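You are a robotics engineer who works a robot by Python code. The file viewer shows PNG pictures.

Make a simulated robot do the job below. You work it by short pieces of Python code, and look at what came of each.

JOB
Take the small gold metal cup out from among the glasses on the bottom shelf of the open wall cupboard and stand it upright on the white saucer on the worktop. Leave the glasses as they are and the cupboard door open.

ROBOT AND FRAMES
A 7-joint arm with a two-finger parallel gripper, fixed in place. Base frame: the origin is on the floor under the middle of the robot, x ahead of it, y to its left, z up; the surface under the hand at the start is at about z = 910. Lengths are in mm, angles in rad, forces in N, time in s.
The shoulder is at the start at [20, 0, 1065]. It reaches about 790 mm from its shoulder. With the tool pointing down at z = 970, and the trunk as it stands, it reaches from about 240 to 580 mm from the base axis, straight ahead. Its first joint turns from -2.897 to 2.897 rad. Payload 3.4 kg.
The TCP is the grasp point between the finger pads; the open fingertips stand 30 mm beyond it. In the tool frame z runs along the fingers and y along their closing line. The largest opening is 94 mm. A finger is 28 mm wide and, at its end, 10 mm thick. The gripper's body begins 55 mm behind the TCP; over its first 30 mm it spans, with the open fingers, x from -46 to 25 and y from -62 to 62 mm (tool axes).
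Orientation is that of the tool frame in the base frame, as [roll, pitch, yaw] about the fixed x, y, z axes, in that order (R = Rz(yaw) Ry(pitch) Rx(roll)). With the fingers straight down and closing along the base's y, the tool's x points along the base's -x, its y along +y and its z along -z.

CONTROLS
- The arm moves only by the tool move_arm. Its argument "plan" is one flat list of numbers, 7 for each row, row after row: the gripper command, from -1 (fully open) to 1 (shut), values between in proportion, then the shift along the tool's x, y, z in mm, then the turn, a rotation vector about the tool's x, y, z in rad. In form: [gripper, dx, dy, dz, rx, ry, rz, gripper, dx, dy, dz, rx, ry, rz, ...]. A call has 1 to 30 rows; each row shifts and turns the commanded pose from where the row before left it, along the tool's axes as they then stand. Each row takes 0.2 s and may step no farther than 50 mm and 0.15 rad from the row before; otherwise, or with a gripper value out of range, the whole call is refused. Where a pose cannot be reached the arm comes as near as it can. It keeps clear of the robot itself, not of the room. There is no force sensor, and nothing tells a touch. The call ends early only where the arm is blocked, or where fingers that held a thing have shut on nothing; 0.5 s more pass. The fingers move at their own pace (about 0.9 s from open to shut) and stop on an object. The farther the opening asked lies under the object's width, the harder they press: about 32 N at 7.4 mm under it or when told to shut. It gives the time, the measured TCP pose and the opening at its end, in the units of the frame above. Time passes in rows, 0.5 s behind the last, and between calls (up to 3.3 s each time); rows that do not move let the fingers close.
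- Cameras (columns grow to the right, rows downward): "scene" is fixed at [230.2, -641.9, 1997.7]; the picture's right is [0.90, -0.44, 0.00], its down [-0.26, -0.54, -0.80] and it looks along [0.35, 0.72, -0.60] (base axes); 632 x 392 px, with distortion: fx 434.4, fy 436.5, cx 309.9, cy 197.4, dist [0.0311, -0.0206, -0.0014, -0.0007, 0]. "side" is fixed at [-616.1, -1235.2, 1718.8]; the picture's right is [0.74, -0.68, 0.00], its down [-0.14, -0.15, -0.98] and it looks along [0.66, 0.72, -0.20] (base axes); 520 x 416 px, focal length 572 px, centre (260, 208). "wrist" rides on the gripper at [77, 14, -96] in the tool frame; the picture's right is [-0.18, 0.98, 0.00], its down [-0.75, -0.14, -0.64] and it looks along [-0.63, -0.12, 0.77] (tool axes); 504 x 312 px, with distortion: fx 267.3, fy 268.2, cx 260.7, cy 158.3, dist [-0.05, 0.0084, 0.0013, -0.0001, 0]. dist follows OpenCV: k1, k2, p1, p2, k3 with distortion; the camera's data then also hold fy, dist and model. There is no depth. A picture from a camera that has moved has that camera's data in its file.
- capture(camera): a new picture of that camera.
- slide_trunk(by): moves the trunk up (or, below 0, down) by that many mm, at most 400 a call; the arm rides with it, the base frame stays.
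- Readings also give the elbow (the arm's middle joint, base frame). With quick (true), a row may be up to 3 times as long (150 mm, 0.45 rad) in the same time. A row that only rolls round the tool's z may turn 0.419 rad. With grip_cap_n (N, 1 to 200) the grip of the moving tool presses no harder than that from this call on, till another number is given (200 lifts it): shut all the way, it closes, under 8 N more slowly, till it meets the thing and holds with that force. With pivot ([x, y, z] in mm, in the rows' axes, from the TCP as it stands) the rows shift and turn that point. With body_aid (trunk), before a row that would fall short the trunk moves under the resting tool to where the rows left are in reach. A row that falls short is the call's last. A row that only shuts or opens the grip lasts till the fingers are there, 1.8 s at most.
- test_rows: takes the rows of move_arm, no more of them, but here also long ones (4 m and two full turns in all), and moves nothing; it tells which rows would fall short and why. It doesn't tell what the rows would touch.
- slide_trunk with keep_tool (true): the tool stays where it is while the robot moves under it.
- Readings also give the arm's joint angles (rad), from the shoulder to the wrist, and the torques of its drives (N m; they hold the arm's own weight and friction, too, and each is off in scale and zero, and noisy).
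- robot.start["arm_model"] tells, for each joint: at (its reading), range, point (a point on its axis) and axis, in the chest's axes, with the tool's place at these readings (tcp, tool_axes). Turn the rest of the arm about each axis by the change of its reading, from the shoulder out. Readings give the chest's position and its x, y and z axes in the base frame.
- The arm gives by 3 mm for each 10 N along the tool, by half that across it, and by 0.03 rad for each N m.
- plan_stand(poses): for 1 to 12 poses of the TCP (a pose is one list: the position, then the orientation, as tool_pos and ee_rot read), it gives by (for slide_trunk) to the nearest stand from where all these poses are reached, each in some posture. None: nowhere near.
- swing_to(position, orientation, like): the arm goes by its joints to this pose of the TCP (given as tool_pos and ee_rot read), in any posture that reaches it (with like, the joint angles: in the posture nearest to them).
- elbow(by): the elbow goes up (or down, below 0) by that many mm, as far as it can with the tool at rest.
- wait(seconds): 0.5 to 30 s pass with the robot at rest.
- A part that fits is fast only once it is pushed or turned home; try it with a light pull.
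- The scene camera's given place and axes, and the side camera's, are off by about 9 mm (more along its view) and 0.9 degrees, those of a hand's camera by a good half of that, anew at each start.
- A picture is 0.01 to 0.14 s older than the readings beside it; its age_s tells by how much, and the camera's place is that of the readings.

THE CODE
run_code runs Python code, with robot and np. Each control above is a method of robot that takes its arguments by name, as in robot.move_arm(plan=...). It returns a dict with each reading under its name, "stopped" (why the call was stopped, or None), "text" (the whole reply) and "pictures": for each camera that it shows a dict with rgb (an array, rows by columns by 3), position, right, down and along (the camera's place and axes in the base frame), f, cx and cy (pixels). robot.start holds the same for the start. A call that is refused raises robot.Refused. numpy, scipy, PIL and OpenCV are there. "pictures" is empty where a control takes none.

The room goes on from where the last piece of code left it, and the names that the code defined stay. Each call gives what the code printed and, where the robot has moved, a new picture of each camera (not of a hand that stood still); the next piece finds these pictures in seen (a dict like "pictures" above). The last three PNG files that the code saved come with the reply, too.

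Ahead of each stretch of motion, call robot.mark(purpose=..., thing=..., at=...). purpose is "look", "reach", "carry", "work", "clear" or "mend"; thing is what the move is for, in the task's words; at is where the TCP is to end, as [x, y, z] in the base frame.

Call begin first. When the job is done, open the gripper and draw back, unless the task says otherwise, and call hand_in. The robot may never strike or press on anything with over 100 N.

Request:
begin()

```text
The code runs in /workdir/runs/start0.
clock: 0.0
tool_pos: [350.8, -19.3, 1272.5]
ee_rot: [-3.139, -0.001, 3.141]
width: 94.0
joint angles: [0.265, 0.187, 0.225, 1.114, -0.154, 1.848, 0.103]
joint torques: [0.14, -12.45, 0.54, -5.11, 0.01, 0.0, 0.01]
elbow: [109.4, -15.5, 1373.6]
trunk travel left (down, up): [-184.0, 201.0]
chest position: [2.2, 1.0, 1064.9]
chest axes: [[1.0, 0.0, -0.0011], [0.0, 1.0, -0.0006], [0.0011, 0.0006, 1.0]]
at 0 s; pictures: scene, wrist, side
```

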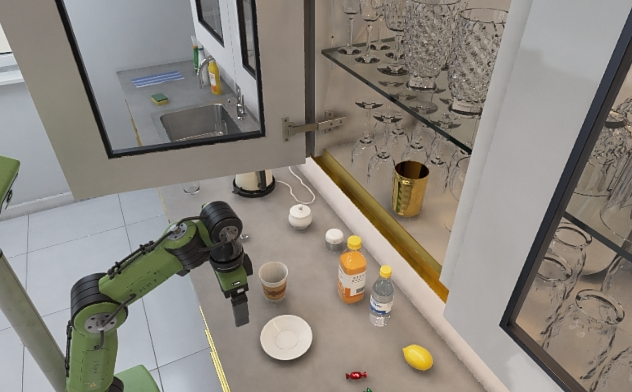

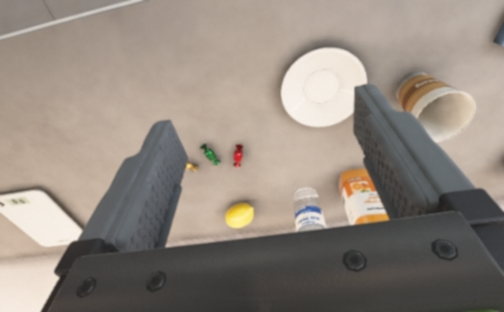

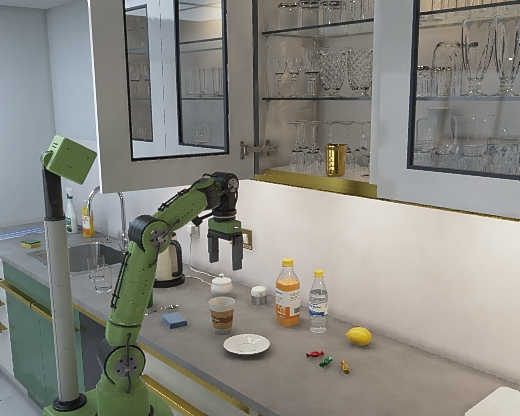

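```python
import cv2, json
from PIL import Image
S=robot.start
print(S.keys())
for k,v in S.items():
    if k not in('pictures',): print(k, v)
for c,p in S['pictures'].items():
    print(c,{k:v for k,v in p.items() if k!='rgb'})
def crop(p,box,sc,name):
    im=Image.fromarray(np.array(p['rgb']).astype('uint8')).crop(box)
    im=im.resize((int(im.width*sc),int(im.height*sc)),Image.BICUBIC); im.save(name)
P=S['pictures']
crop(P['scene'],(300,80,500,320),5,'a.png')
crop(P['side'],(240,80,400,220),7,'b.png')
crop(P['scene'],(220,220,450,392),5,'c.png')
```

```text
dict_keys(['stopped', 'text', 'clock', 'tool_pos', 'ee_rot', 'width', 'joint angles', 'joint torques', 'elbow', 'trunk travel left (down, up)', 'chest position', 'chest axes', 'pictures', 'arm_model'])
stopped None
text clock: 0.0
tool_pos: [350.8, -19.3, 1272.5]
ee_rot: [-3.139, -0.001, 3.141]
width: 94.0
joint angles: [0.265, 0.187, 0.225, 1.114, -0.154, 1.848, 0.103]
joint torques: [0.14, -12.45, 0.54, -5.11, 0.01, 0.0, 0.01]
elbow: [109.4, -15.5, 1373.6]
trunk travel left (down, up): [-184.0, 201.0]
chest position: [2.2, 1.0, 1064.9]
chest axes: [[1.0, 0.0, -0.0011], [0.0, 1.0, -0.0006], [0.0011, 0.0006, 1.0]]
clock 0.0
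tool_pos [350.8, -19.3, 1272.5]
ee_rot [-3.139, -0.001, 3.141]
width 94.0
joint angles [0.265, 0.187, 0.225, 1.114, -0.154, 1.848, 0.103]
joint torques [0.14, -12.45, 0.54, -5.11, 0.01, 0.0, 0.01]
elbow [109.4, -15.5, 1373.6]
trunk travel left (down, up) [-184.0, 201.0]
chest position [2.2, 1.0, 1064.9]
chest axes [[1.0, 0.0, -0.0011], [0.0, 1.0, -0.0006], [0.0011, 0.0006, 1.0]]
arm_model {'at': [0.26616, 0.18692, 0.22515, 1.11404, -0.15341, 1.84813, 0.10297], 'range': [[-2.86234, 2.86234], [-1.46608, 2.05949], [-2.56563, 2.56563], [0.03491, 2.56563], [-1.46608, 1.46608], [-2.00713, 2.00713], [-3.00197, 3.00197]], 'point': [[19.0, -0.6, -153.5], [18.8, -0.7, 0.8], [36.1, -5.4, 95.7], [110.1, -17.8, 310.9], [278.7, -28.9, 394.4], [347.3, -21.8, 414.2], [347.4, -21.8, 344.2]], 'axis': [[0.0011, 0.0006, -1.0], [0.263, 0.9648, 0.0009], [0.1782, -0.0495, 0.9827], [0.0447, 0.9981, 0.0422], [0.2735, 0.0284, -0.9615], [-0.1027, 0.9947, 0.0001], [0.0011, 0.0003, -1.0]], 'slides': [False, False, False, False, False, False, False], 'tcp': [347.6, -21.8, 209.2], 'tool_axes': [[-1.0, 0.0, -0.0011], [0.0, 1.0, 0.0003], [0.0011, 0.0003, -1.0]]}
scene {'position': array([ 230.2, -641.9, 1997.7]), 'right': array([ 0.9003, -0.4353,  0.    ]), 'down': array([-0.2621, -0.5422, -0.7983]), 'along': array([ 0.3475,  0.7187, -0.6022]), 'f': 434.4, 'cx': 309.9, 'cy': 197.4, 'fy': 436.5, 'dist': array([ 0.0311, -0.0206, -0.0014, -0.0007,  0.    ]), 'model': 'radial', 'age_s': 0.076}
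wrist {'position': array([ 275. ,   -5.9, 1368.3]), 'right': array([ 1.840e-01,  9.829e-01, -8.000e-04]), 'down': array([ 0.7539, -0.1407,  0.6417]), 'along': array([ 0.6307, -0.1187, -0.767 ]), 'f': 267.3, 'cx': 260.7, 'cy': 158.3, 'fy': 268.2, 'dist': array([-0.05  ,  0.0084,  0.0013, -0.0001,  0.    ]), 'model': 'radial', 'age_s': 0.027}
side {'position': array([ -616.1, -1235.2,  1718.8]), 'right': array([ 0.7374, -0.6754,  0.    ]), 'down': array([-0.1367, -0.1492, -0.9793]), 'along': array([ 0.6615,  0.7222, -0.2024]), 'f': 571.5, 'cx': 260.0, 'cy': 208.0, 'age_s': 0.1}
at 0 s; pictures: a.png, b.png, c.png
```

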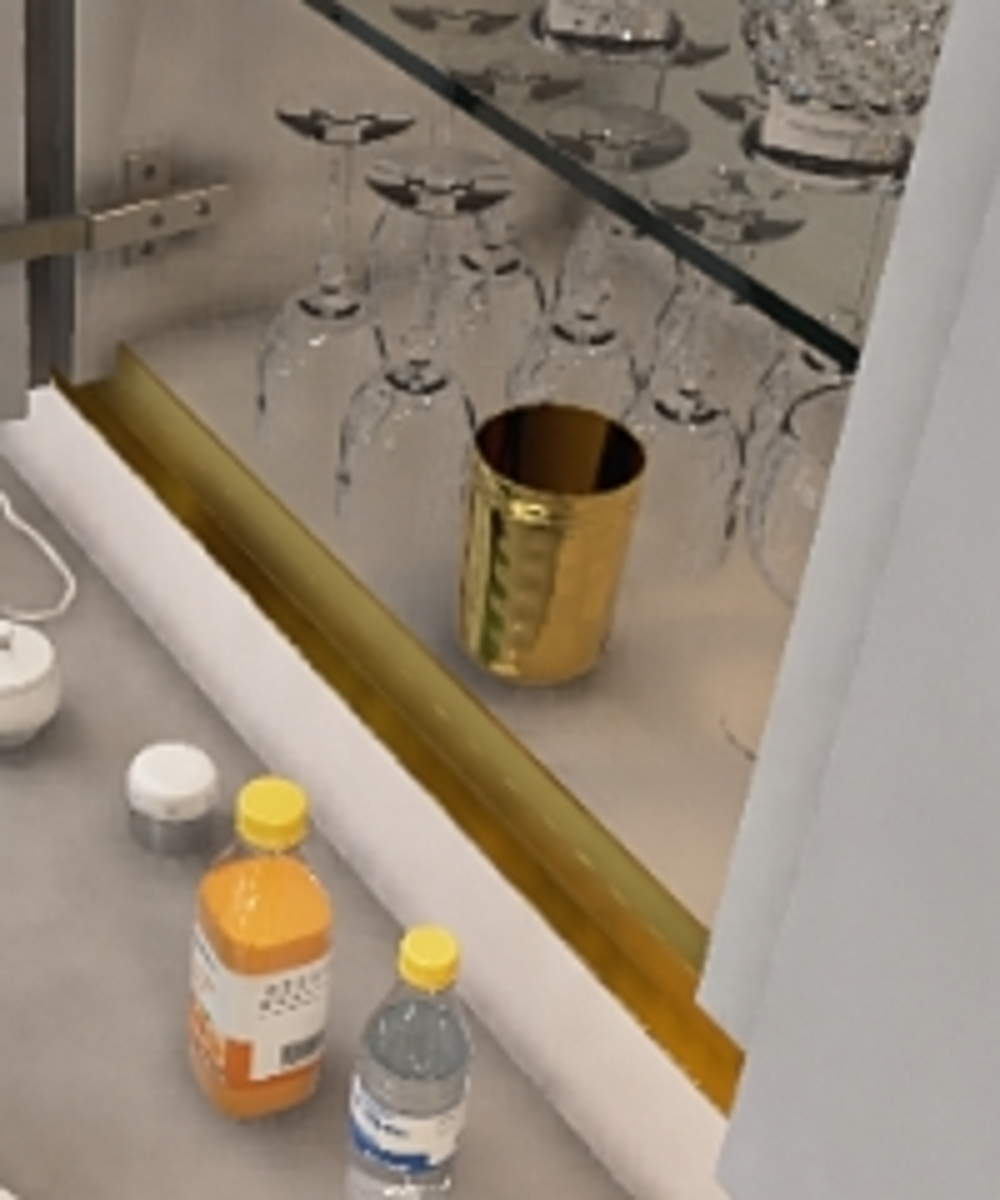

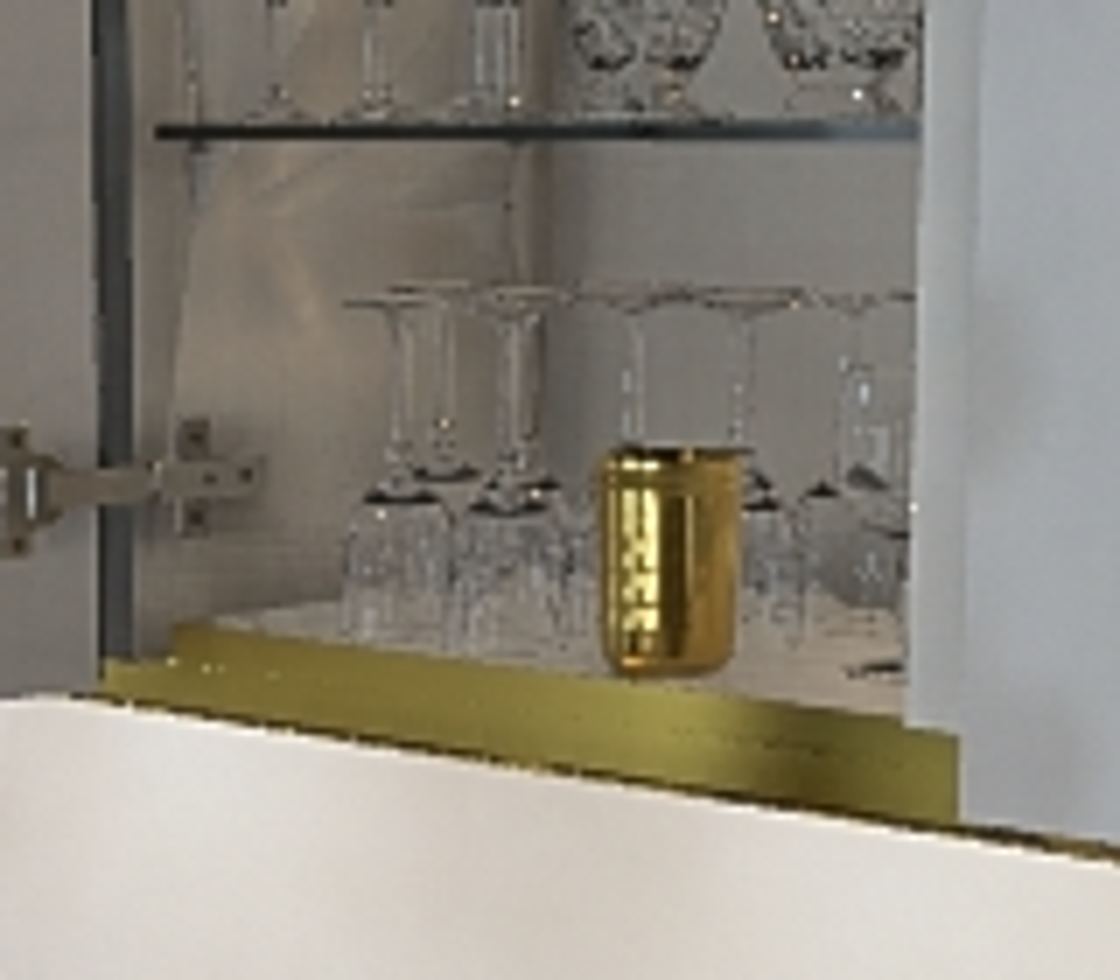

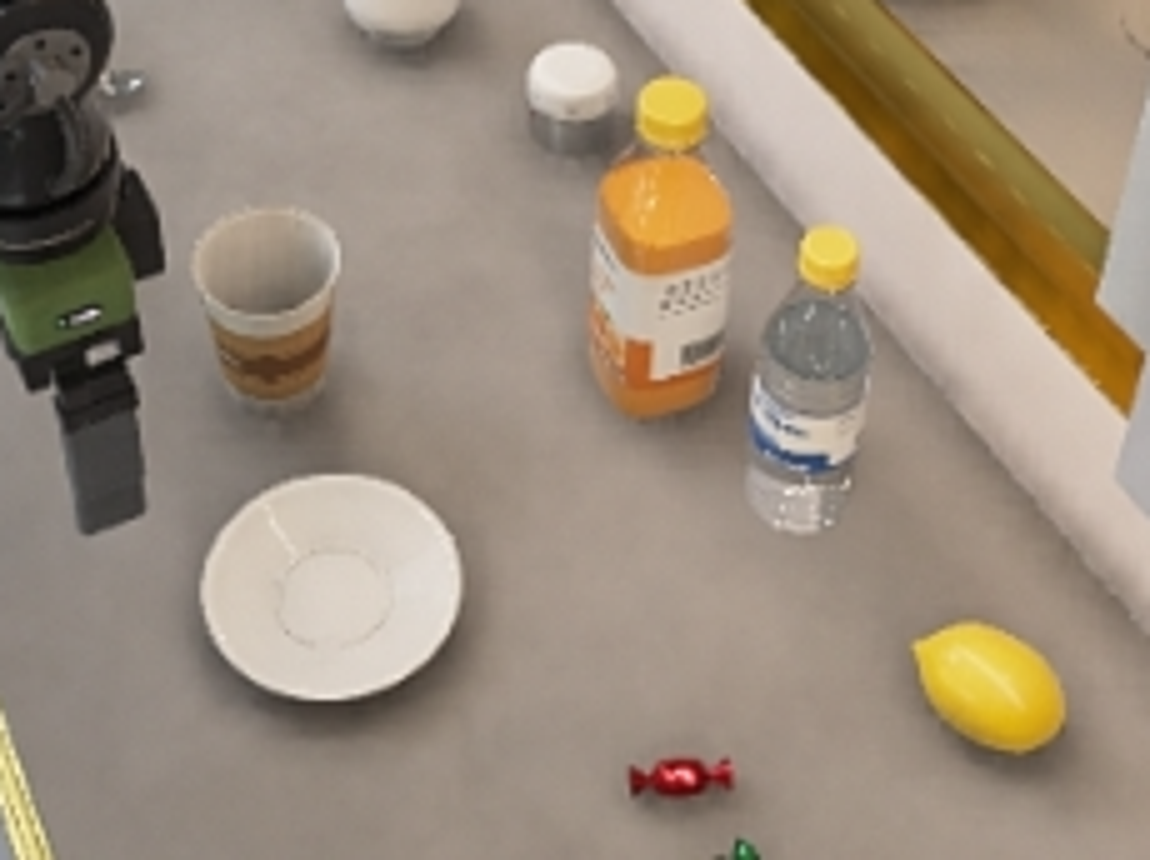

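```python
from scipy.spatial.transform import Rotation as Rot
def KD(p):
    K=np.array([[p['f'],0,p['cx']],[0,p.get('fy',p['f']),p['cy']],[0,0,1.]]); D=np.array(p.get('dist',np.zeros(5)),float); return K,D
def Rc(p): 
    M=np.array([p['right'],p['down'],p['along']],float); u,s,v=np.linalg.svd(M); return u@v
def ray(p,uv):
    K,D=KD(p); n=cv2.undistortPoints(np.array([[uv]],float),K,D)[0,0]
    d=Rc(p).T@np.array([n[0],n[1],1]); return np.array(p['position'],float),d/np.linalg.norm(d)
def proj(p,X):
    K,D=KD(p); X=np.atleast_2d(np.array(X,float)); Xc=(X-np.array(p['position']))@Rc(p).T
    return cv2.projectPoints(Xc,np.zeros(3),np.zeros(3),K,D)[0].reshape(-1,2)
def tri(*obs):
    A=np.zeros((3,3));b=np.zeros(3);rs=[ray(p,uv) for p,uv in obs]
    for o,d in rs:
        M=np.eye(3)-np.outer(d,d);A+=M;b+=M@o
    X=np.linalg.solve(A,b)
    return X.round(1),[round(float(np.linalg.norm(np.cross(X-o,d))),1) for o,d in rs]
def onz(p,uv,z,ax=2):
    o,d=ray(p,uv); return (o+d*(z-o[ax])/d[ax]).round(1)
sc,sd,wr=P['scene'],P['side'],P['wrist']
print('cup rim',tri((sc,(300+560/5-.5,80+449/5-.5)),(sd,(240+675/7-.5,80+452/7-.5))))
print('saucer',tri((sc,(286,337)),(sd,(246.5,344)),(wr,(324,86))))
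print('lemon',tri((sc,(417.5,357)),(sd,(359,336.5)),(wr,(240,215))))
print('red',tri((sc,(356,375)),(sd,(315,354.5)),(wr,(238.5,155))))
print('door R corner',tri((sc,(300+697/5,80+1000/5)),(sd,(240+905/7,80+725/7))))
print('shelf left front',tri((sc,(300+122/5,80+343/5)),(sd,(240+175/7,80+622/7))))
print('left bottom',tri((sc,(300+52/5,80+380/5)),(sd,(240+103/7,80+695/7))))
print('tcp',proj(sc,S['tool_pos']),proj(sd,S['tool_pos']))
crop(sd,(180,160,400,400),5,'a.png')
crop(wr,(0,0,504,312),2.5,'b.png')
crop(sc,(0,0,632,392),2.3,'c.png')
```

```text
cup rim (array([ 684.4, -136.7, 1564.3]), [7.0, 7.0])
saucer (array([503.5,  66.9, 918.2]), [8.1, 10.5, 3.7])
lemon (array([ 800.8, -158. ,  933.4]), [10.5, 9.5, 5.9])
red (array([ 629. , -120.7,  911.5]), [10.2, 8.6, 3.2])
door R corner (array([ 628.2, -306.2, 1471.6]), [5.1, 5.1])
shelf left front (array([ 651.4,  135.1, 1468.7]), [8.4, 8.4])
left bottom (array([ 632.6,  167.7, 1433.7]), [10.7, 10.7])
tcp [[233.52461767 296.41564802]] [[221.5287372  251.87608935]]
at 0 s; pictures: a.png, b.png, c.png
```

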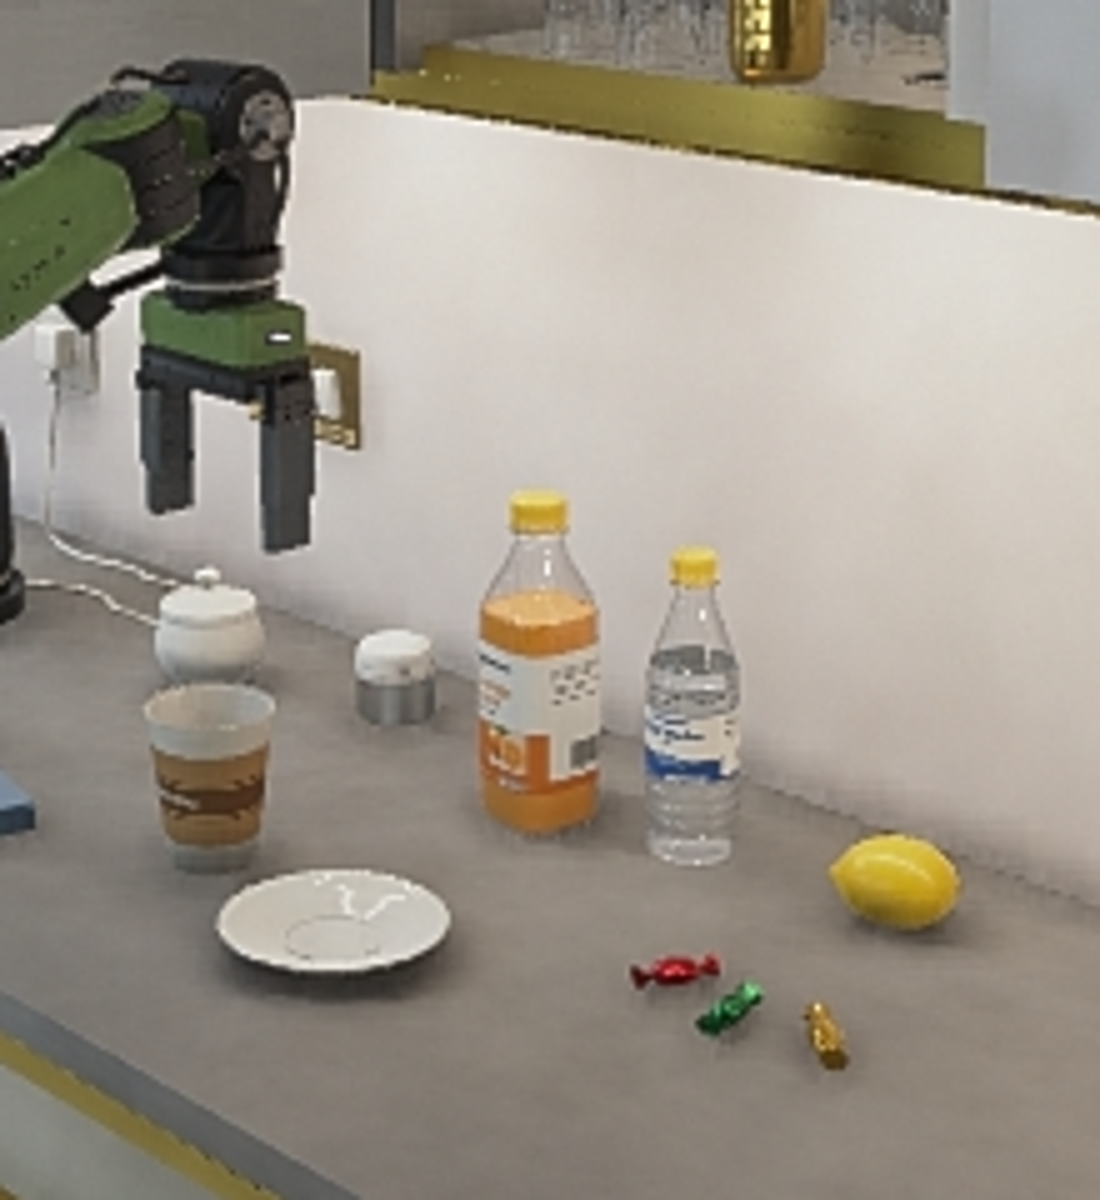

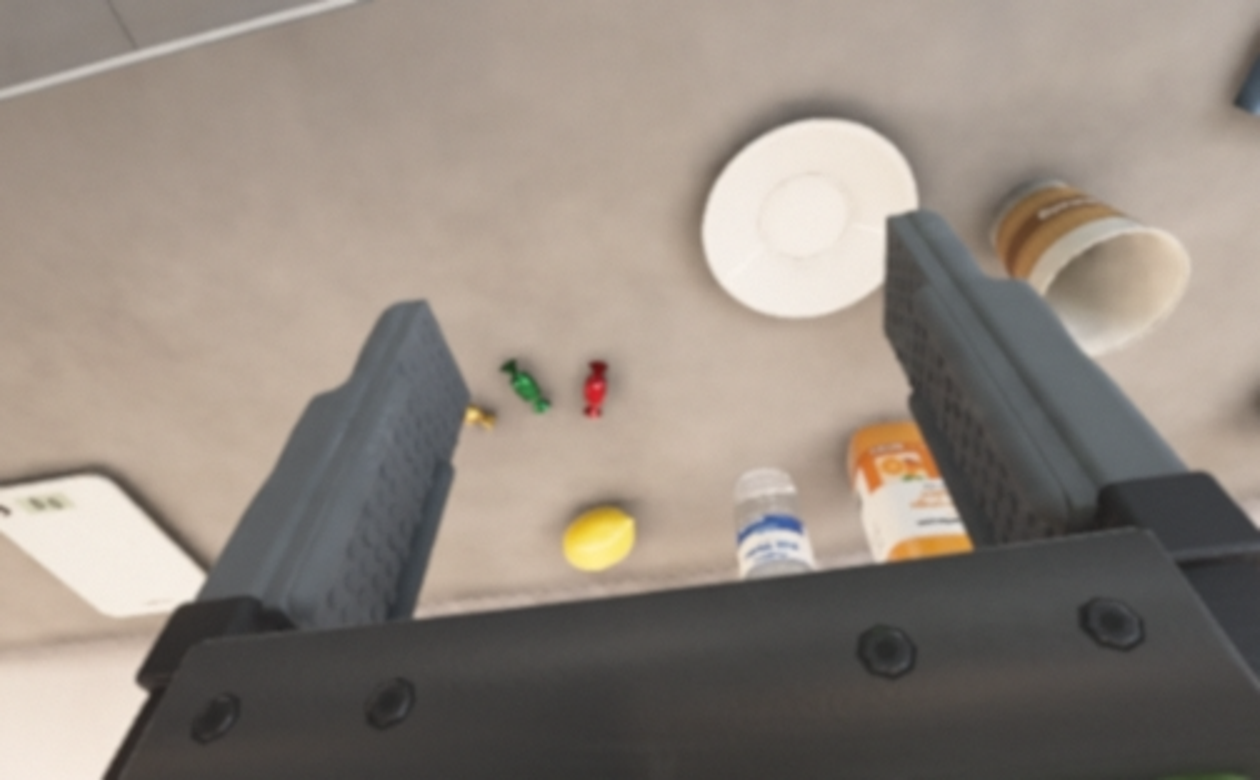

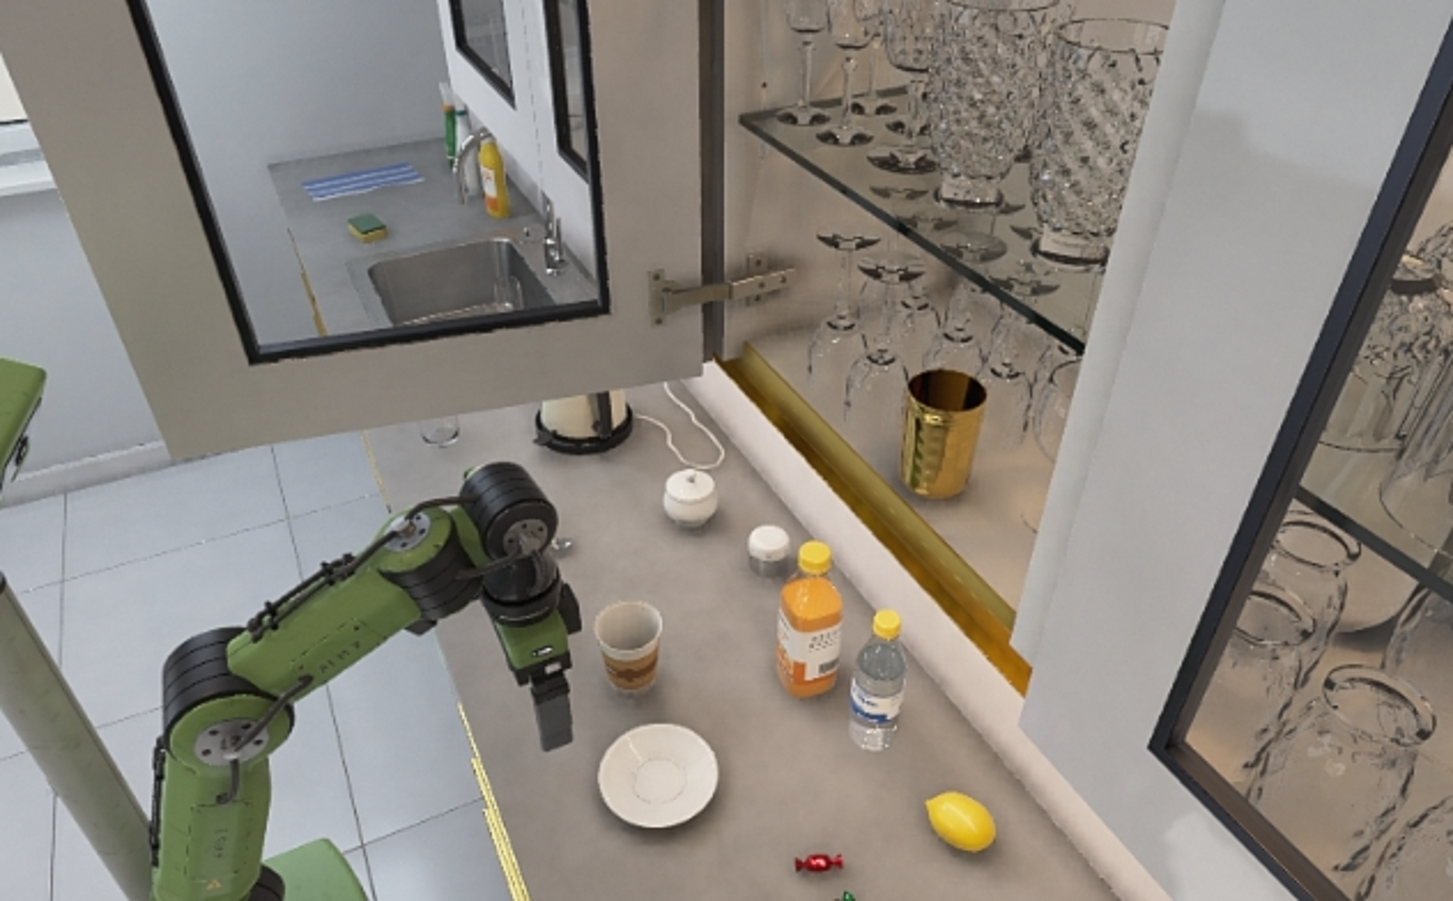

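```python
from PIL import ImageDraw
def zoom(p,box,s,name=None,step=10,pts=None):
    im=Image.fromarray(np.array(p['rgb']).astype('uint8')).crop(box)
    im=im.resize((int(im.width*s),int(im.height*s)),Image.BICUBIC); d=ImageDraw.Draw(im)
    for u in range(-(-box[0]//step)*step,box[2],step):
        x=(u-box[0]+.5)*s; d.line([(x,0),(x,8)],fill=(255,0,0)); d.text((x+2,8),str(u),fill=(255,0,0))
        for v in range(-(-box[1]//step)*step,box[3],step):
            y=(v-box[1]+.5)*s; d.ellipse([x-1,y-1,x+1,y+1],fill=(0,255,255))
    for v in range(-(-box[1]//step)*step,box[3],step):
        y=(v-box[1]+.5)*s; d.line([(0,y),(8,y)],fill=(255,0,0)); d.text((10,y-4),str(v),fill=(255,0,0))
    if pts is not None:
        for u,v in pts:
            x=(u-box[0]+.5)*s;y=(v-box[1]+.5)*s; d.ellipse([x-1.5,y-1.5,x+1.5,y+1.5],fill=(255,0,255))
    if name: im.save(name)
    return im
def avg(cam,n=6):
    ps=[robot.capture(camera=cam)['pictures'][cam] for i in range(n)]
    q=dict(ps[0]); q['rgb']=np.mean([np.array(p['rgb'],float) for p in ps],0); return q
sc=avg('scene');sd=avg('side');wr=avg('wrist')
def Rm(e): return Rot.from_euler('xyz',e).as_matrix()
R0=Rm(S['ee_rot']);p0=np.array(S['tool_pos'])
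tips=np.array([[x,y,30] for x in(-14,14) for y in(-57,-47,47,57)])@R0.T+p0
zoom(sc,(195,190,285,335),8,'a.png',pts=proj(sc,tips))
zoom(sd,(180,165,270,280),9,'b.png',pts=proj(sd,tips))
zoom(wr,(130,30,400,240),5,'c.png',pts=proj(wr,tips))
```

```text
at 0 s; pictures: a.png, b.png, c.png
```

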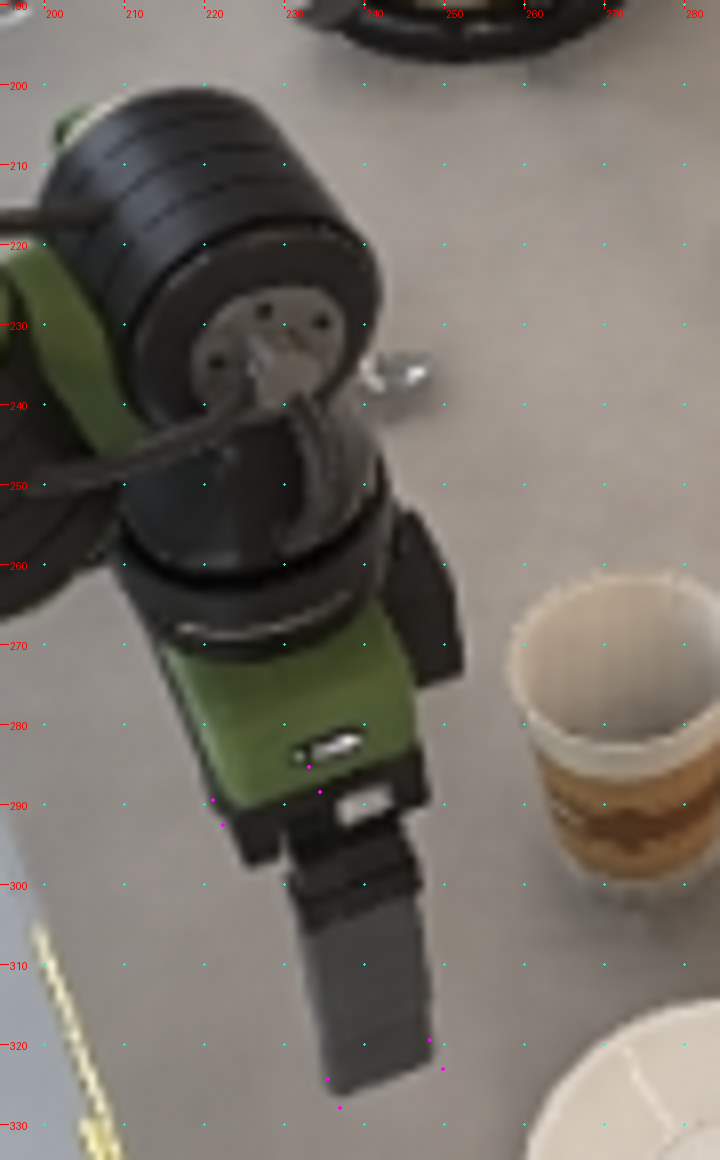

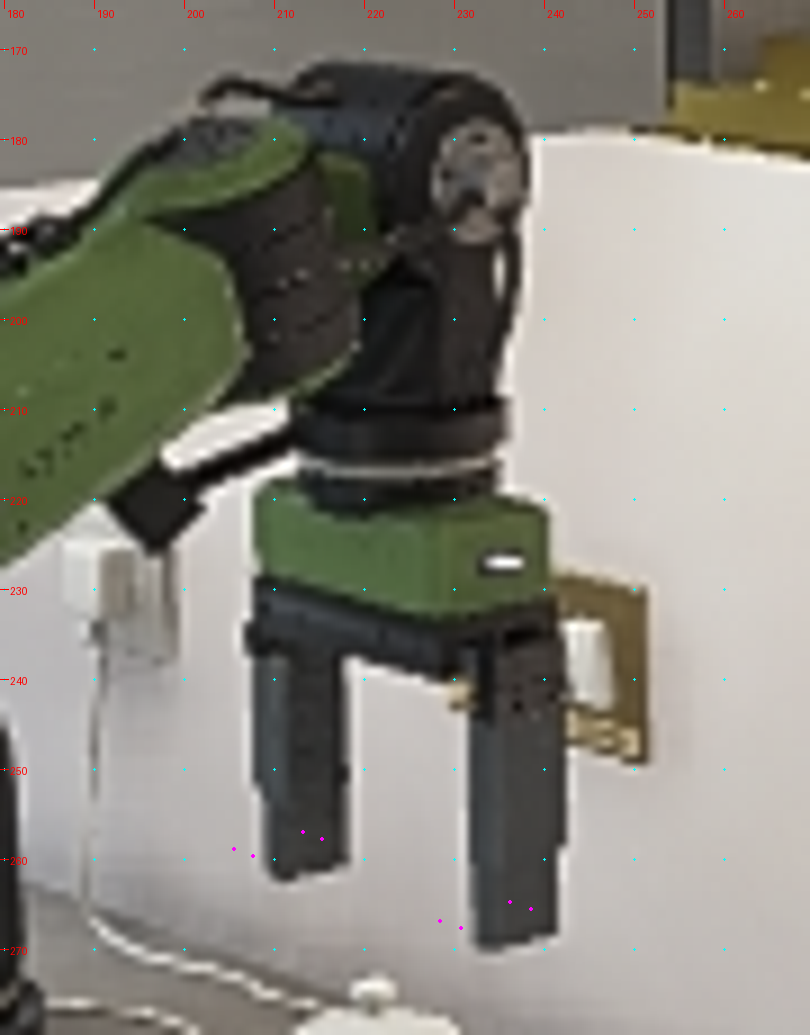

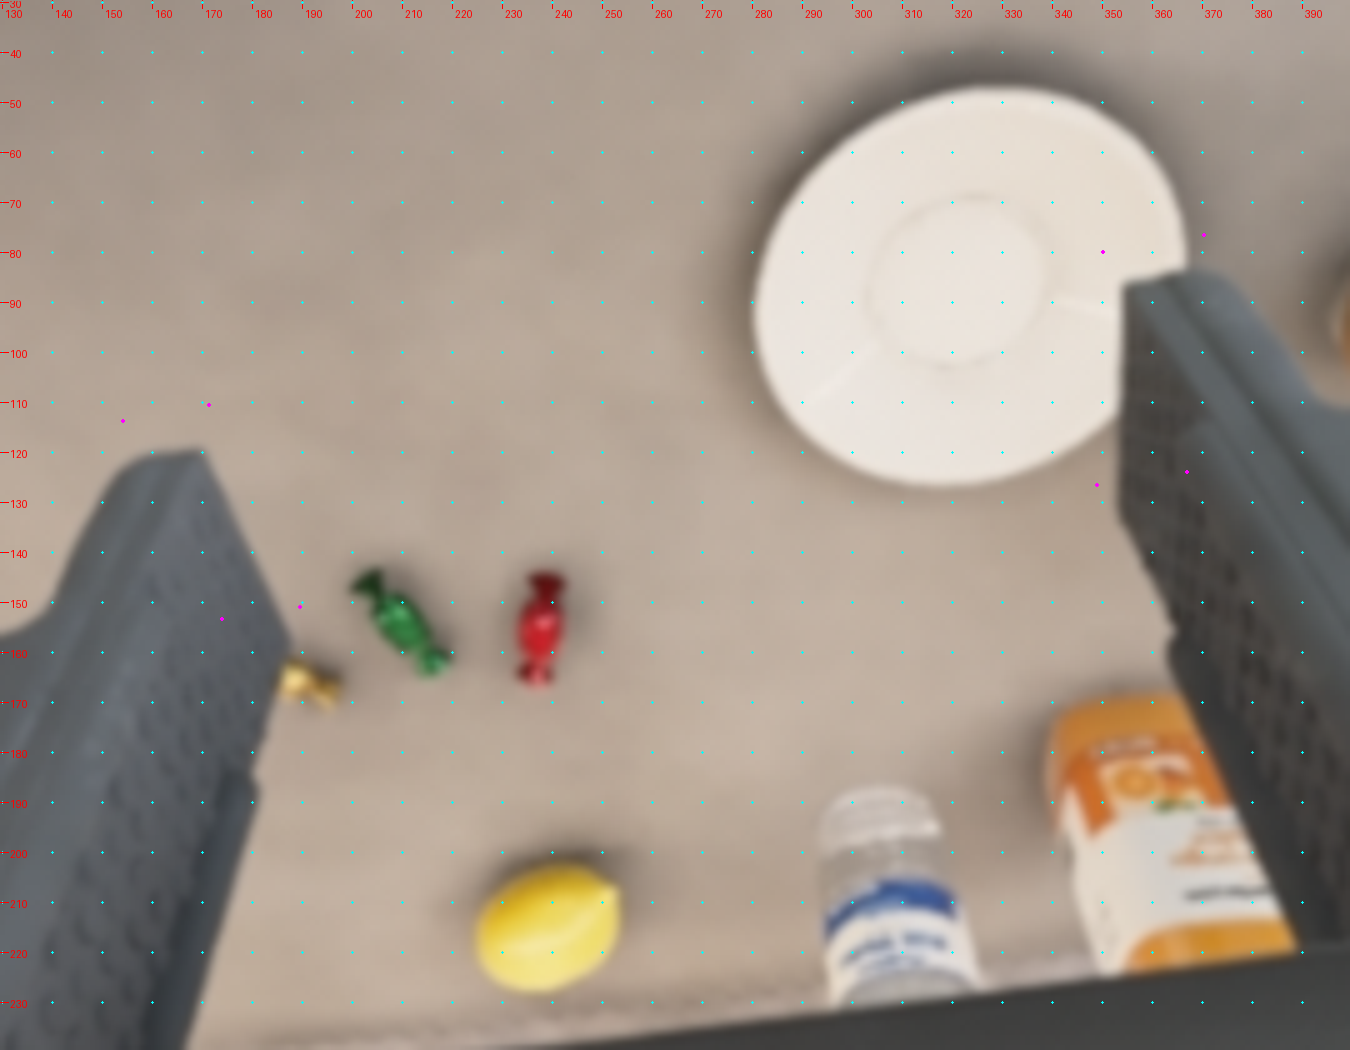

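```python
zoom(sc,(270,30,490,320),5,'a.png')
zoom(sd,(230,80,390,210),8,'b.png')
zoom(sd,(200,250,380,385),7,'c.png')
```

```text
at 0 s; pictures: a.png, b.png, c.png
```

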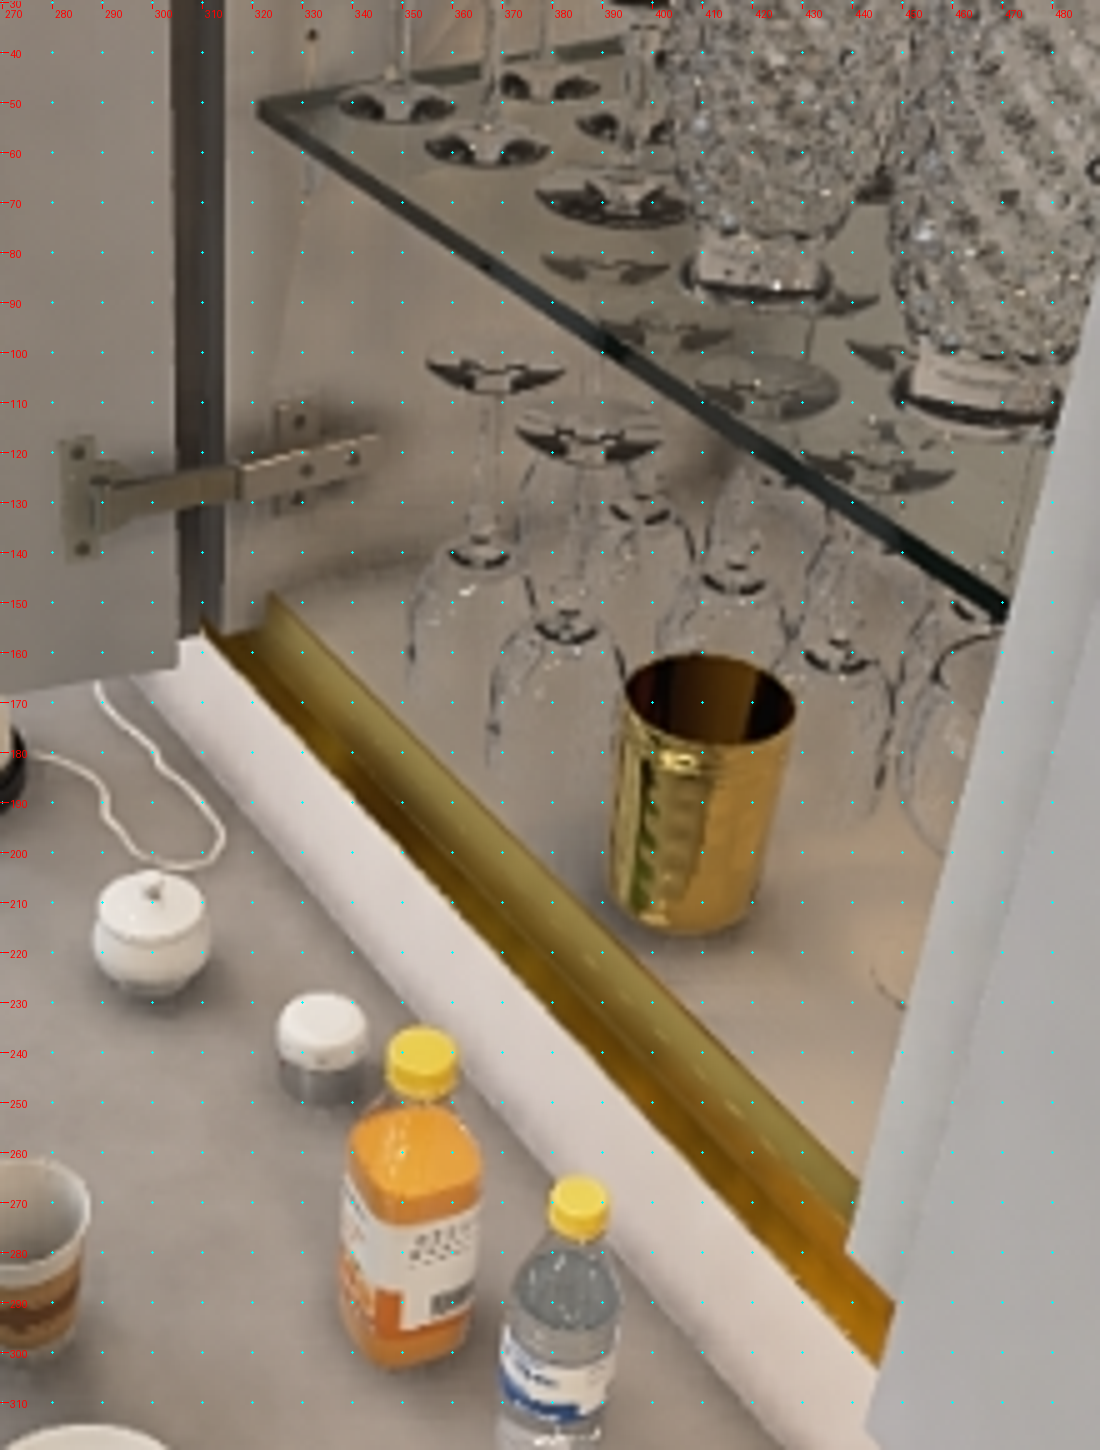

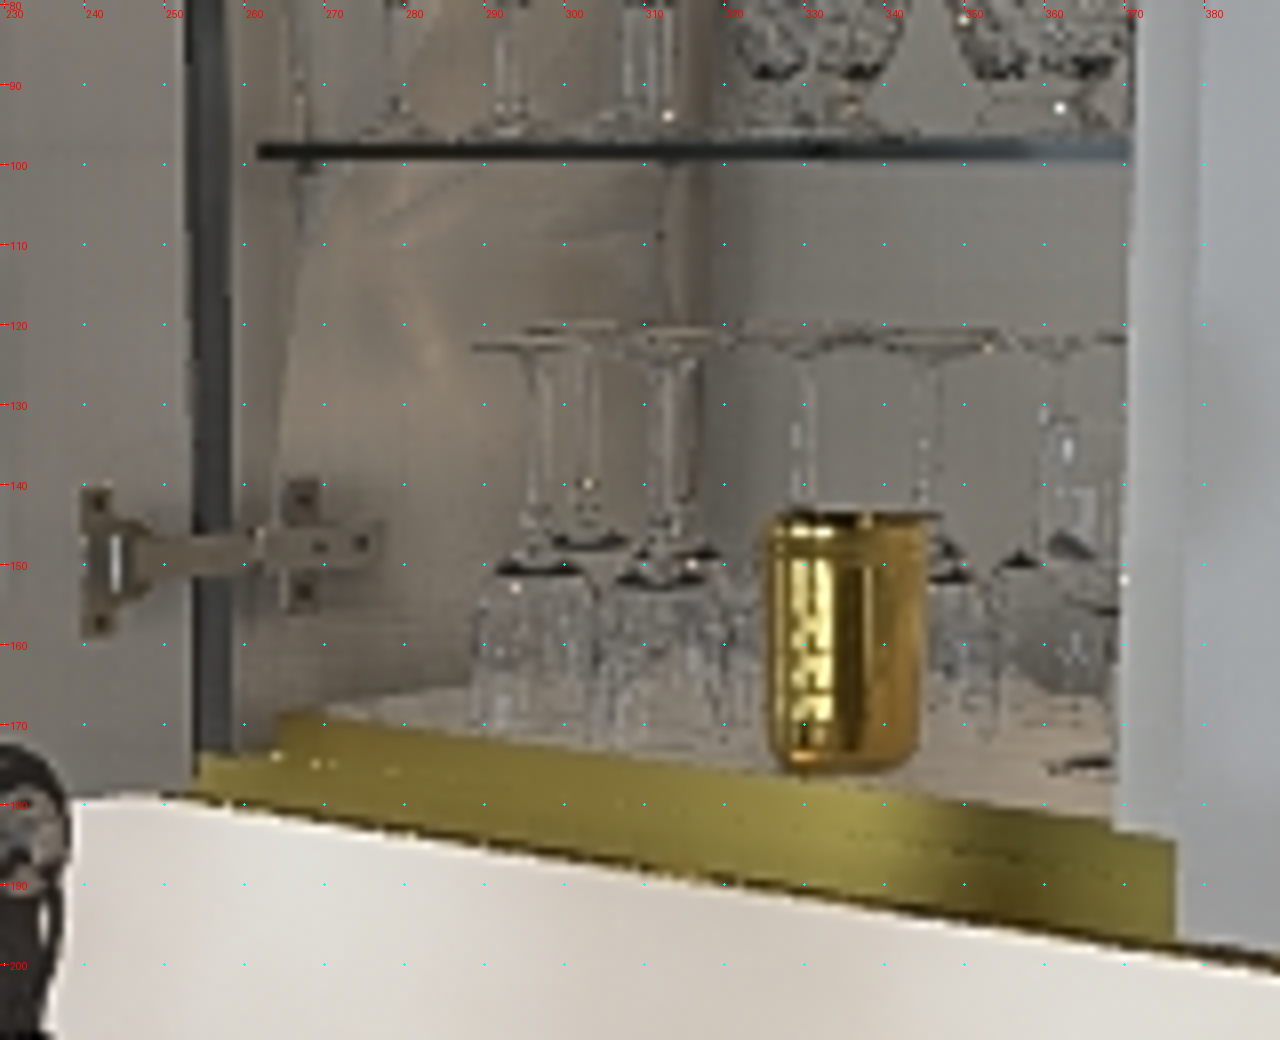

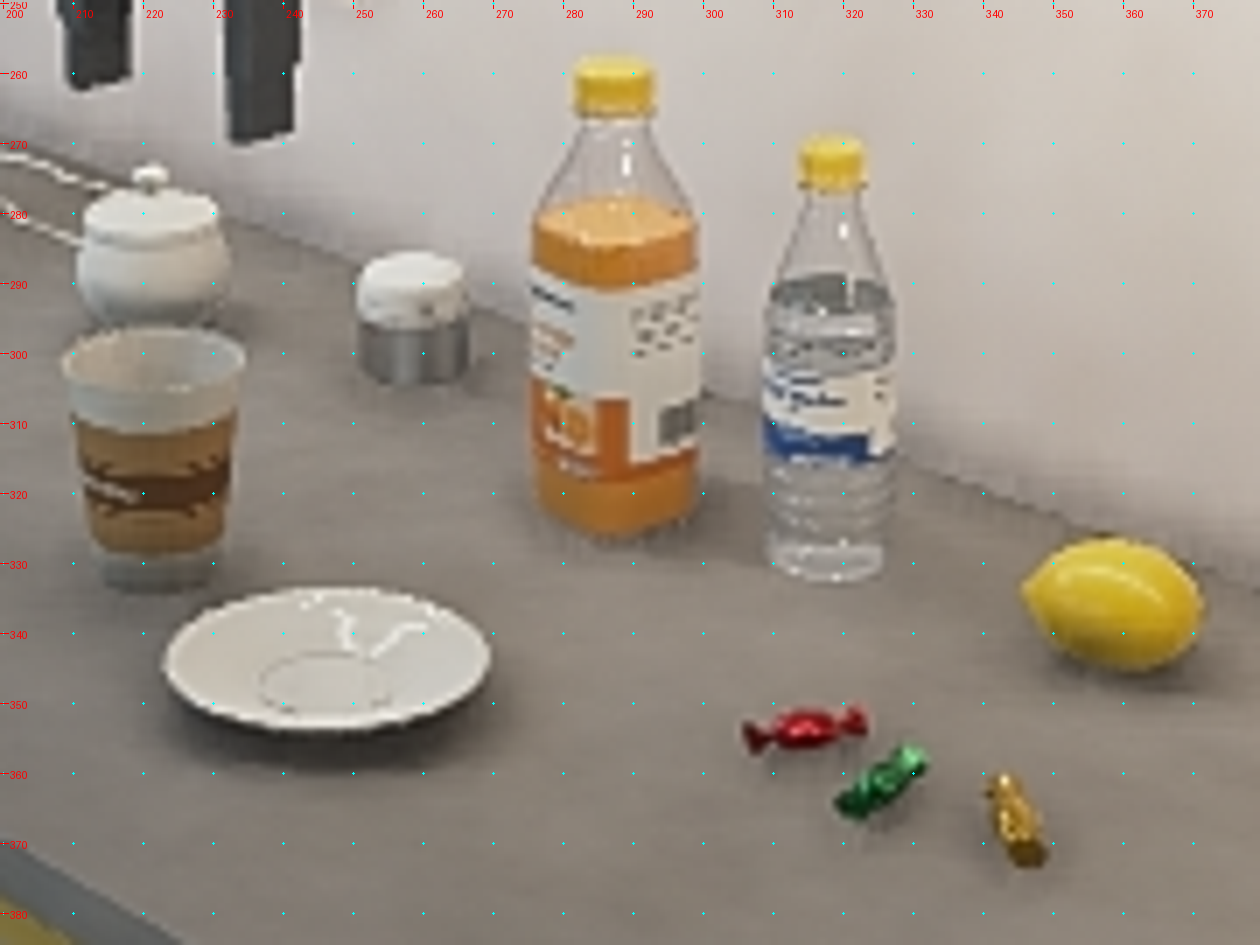

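```python
zoom(sc,(250,195,440,392),6,'a.png')
zoom(sc,(50,110,320,215),5,'b.png')
zoom(sd,(85,125,275,215),7,'c.png')
```

```text
at 0 s; pictures: a.png, b.png, c.png
```

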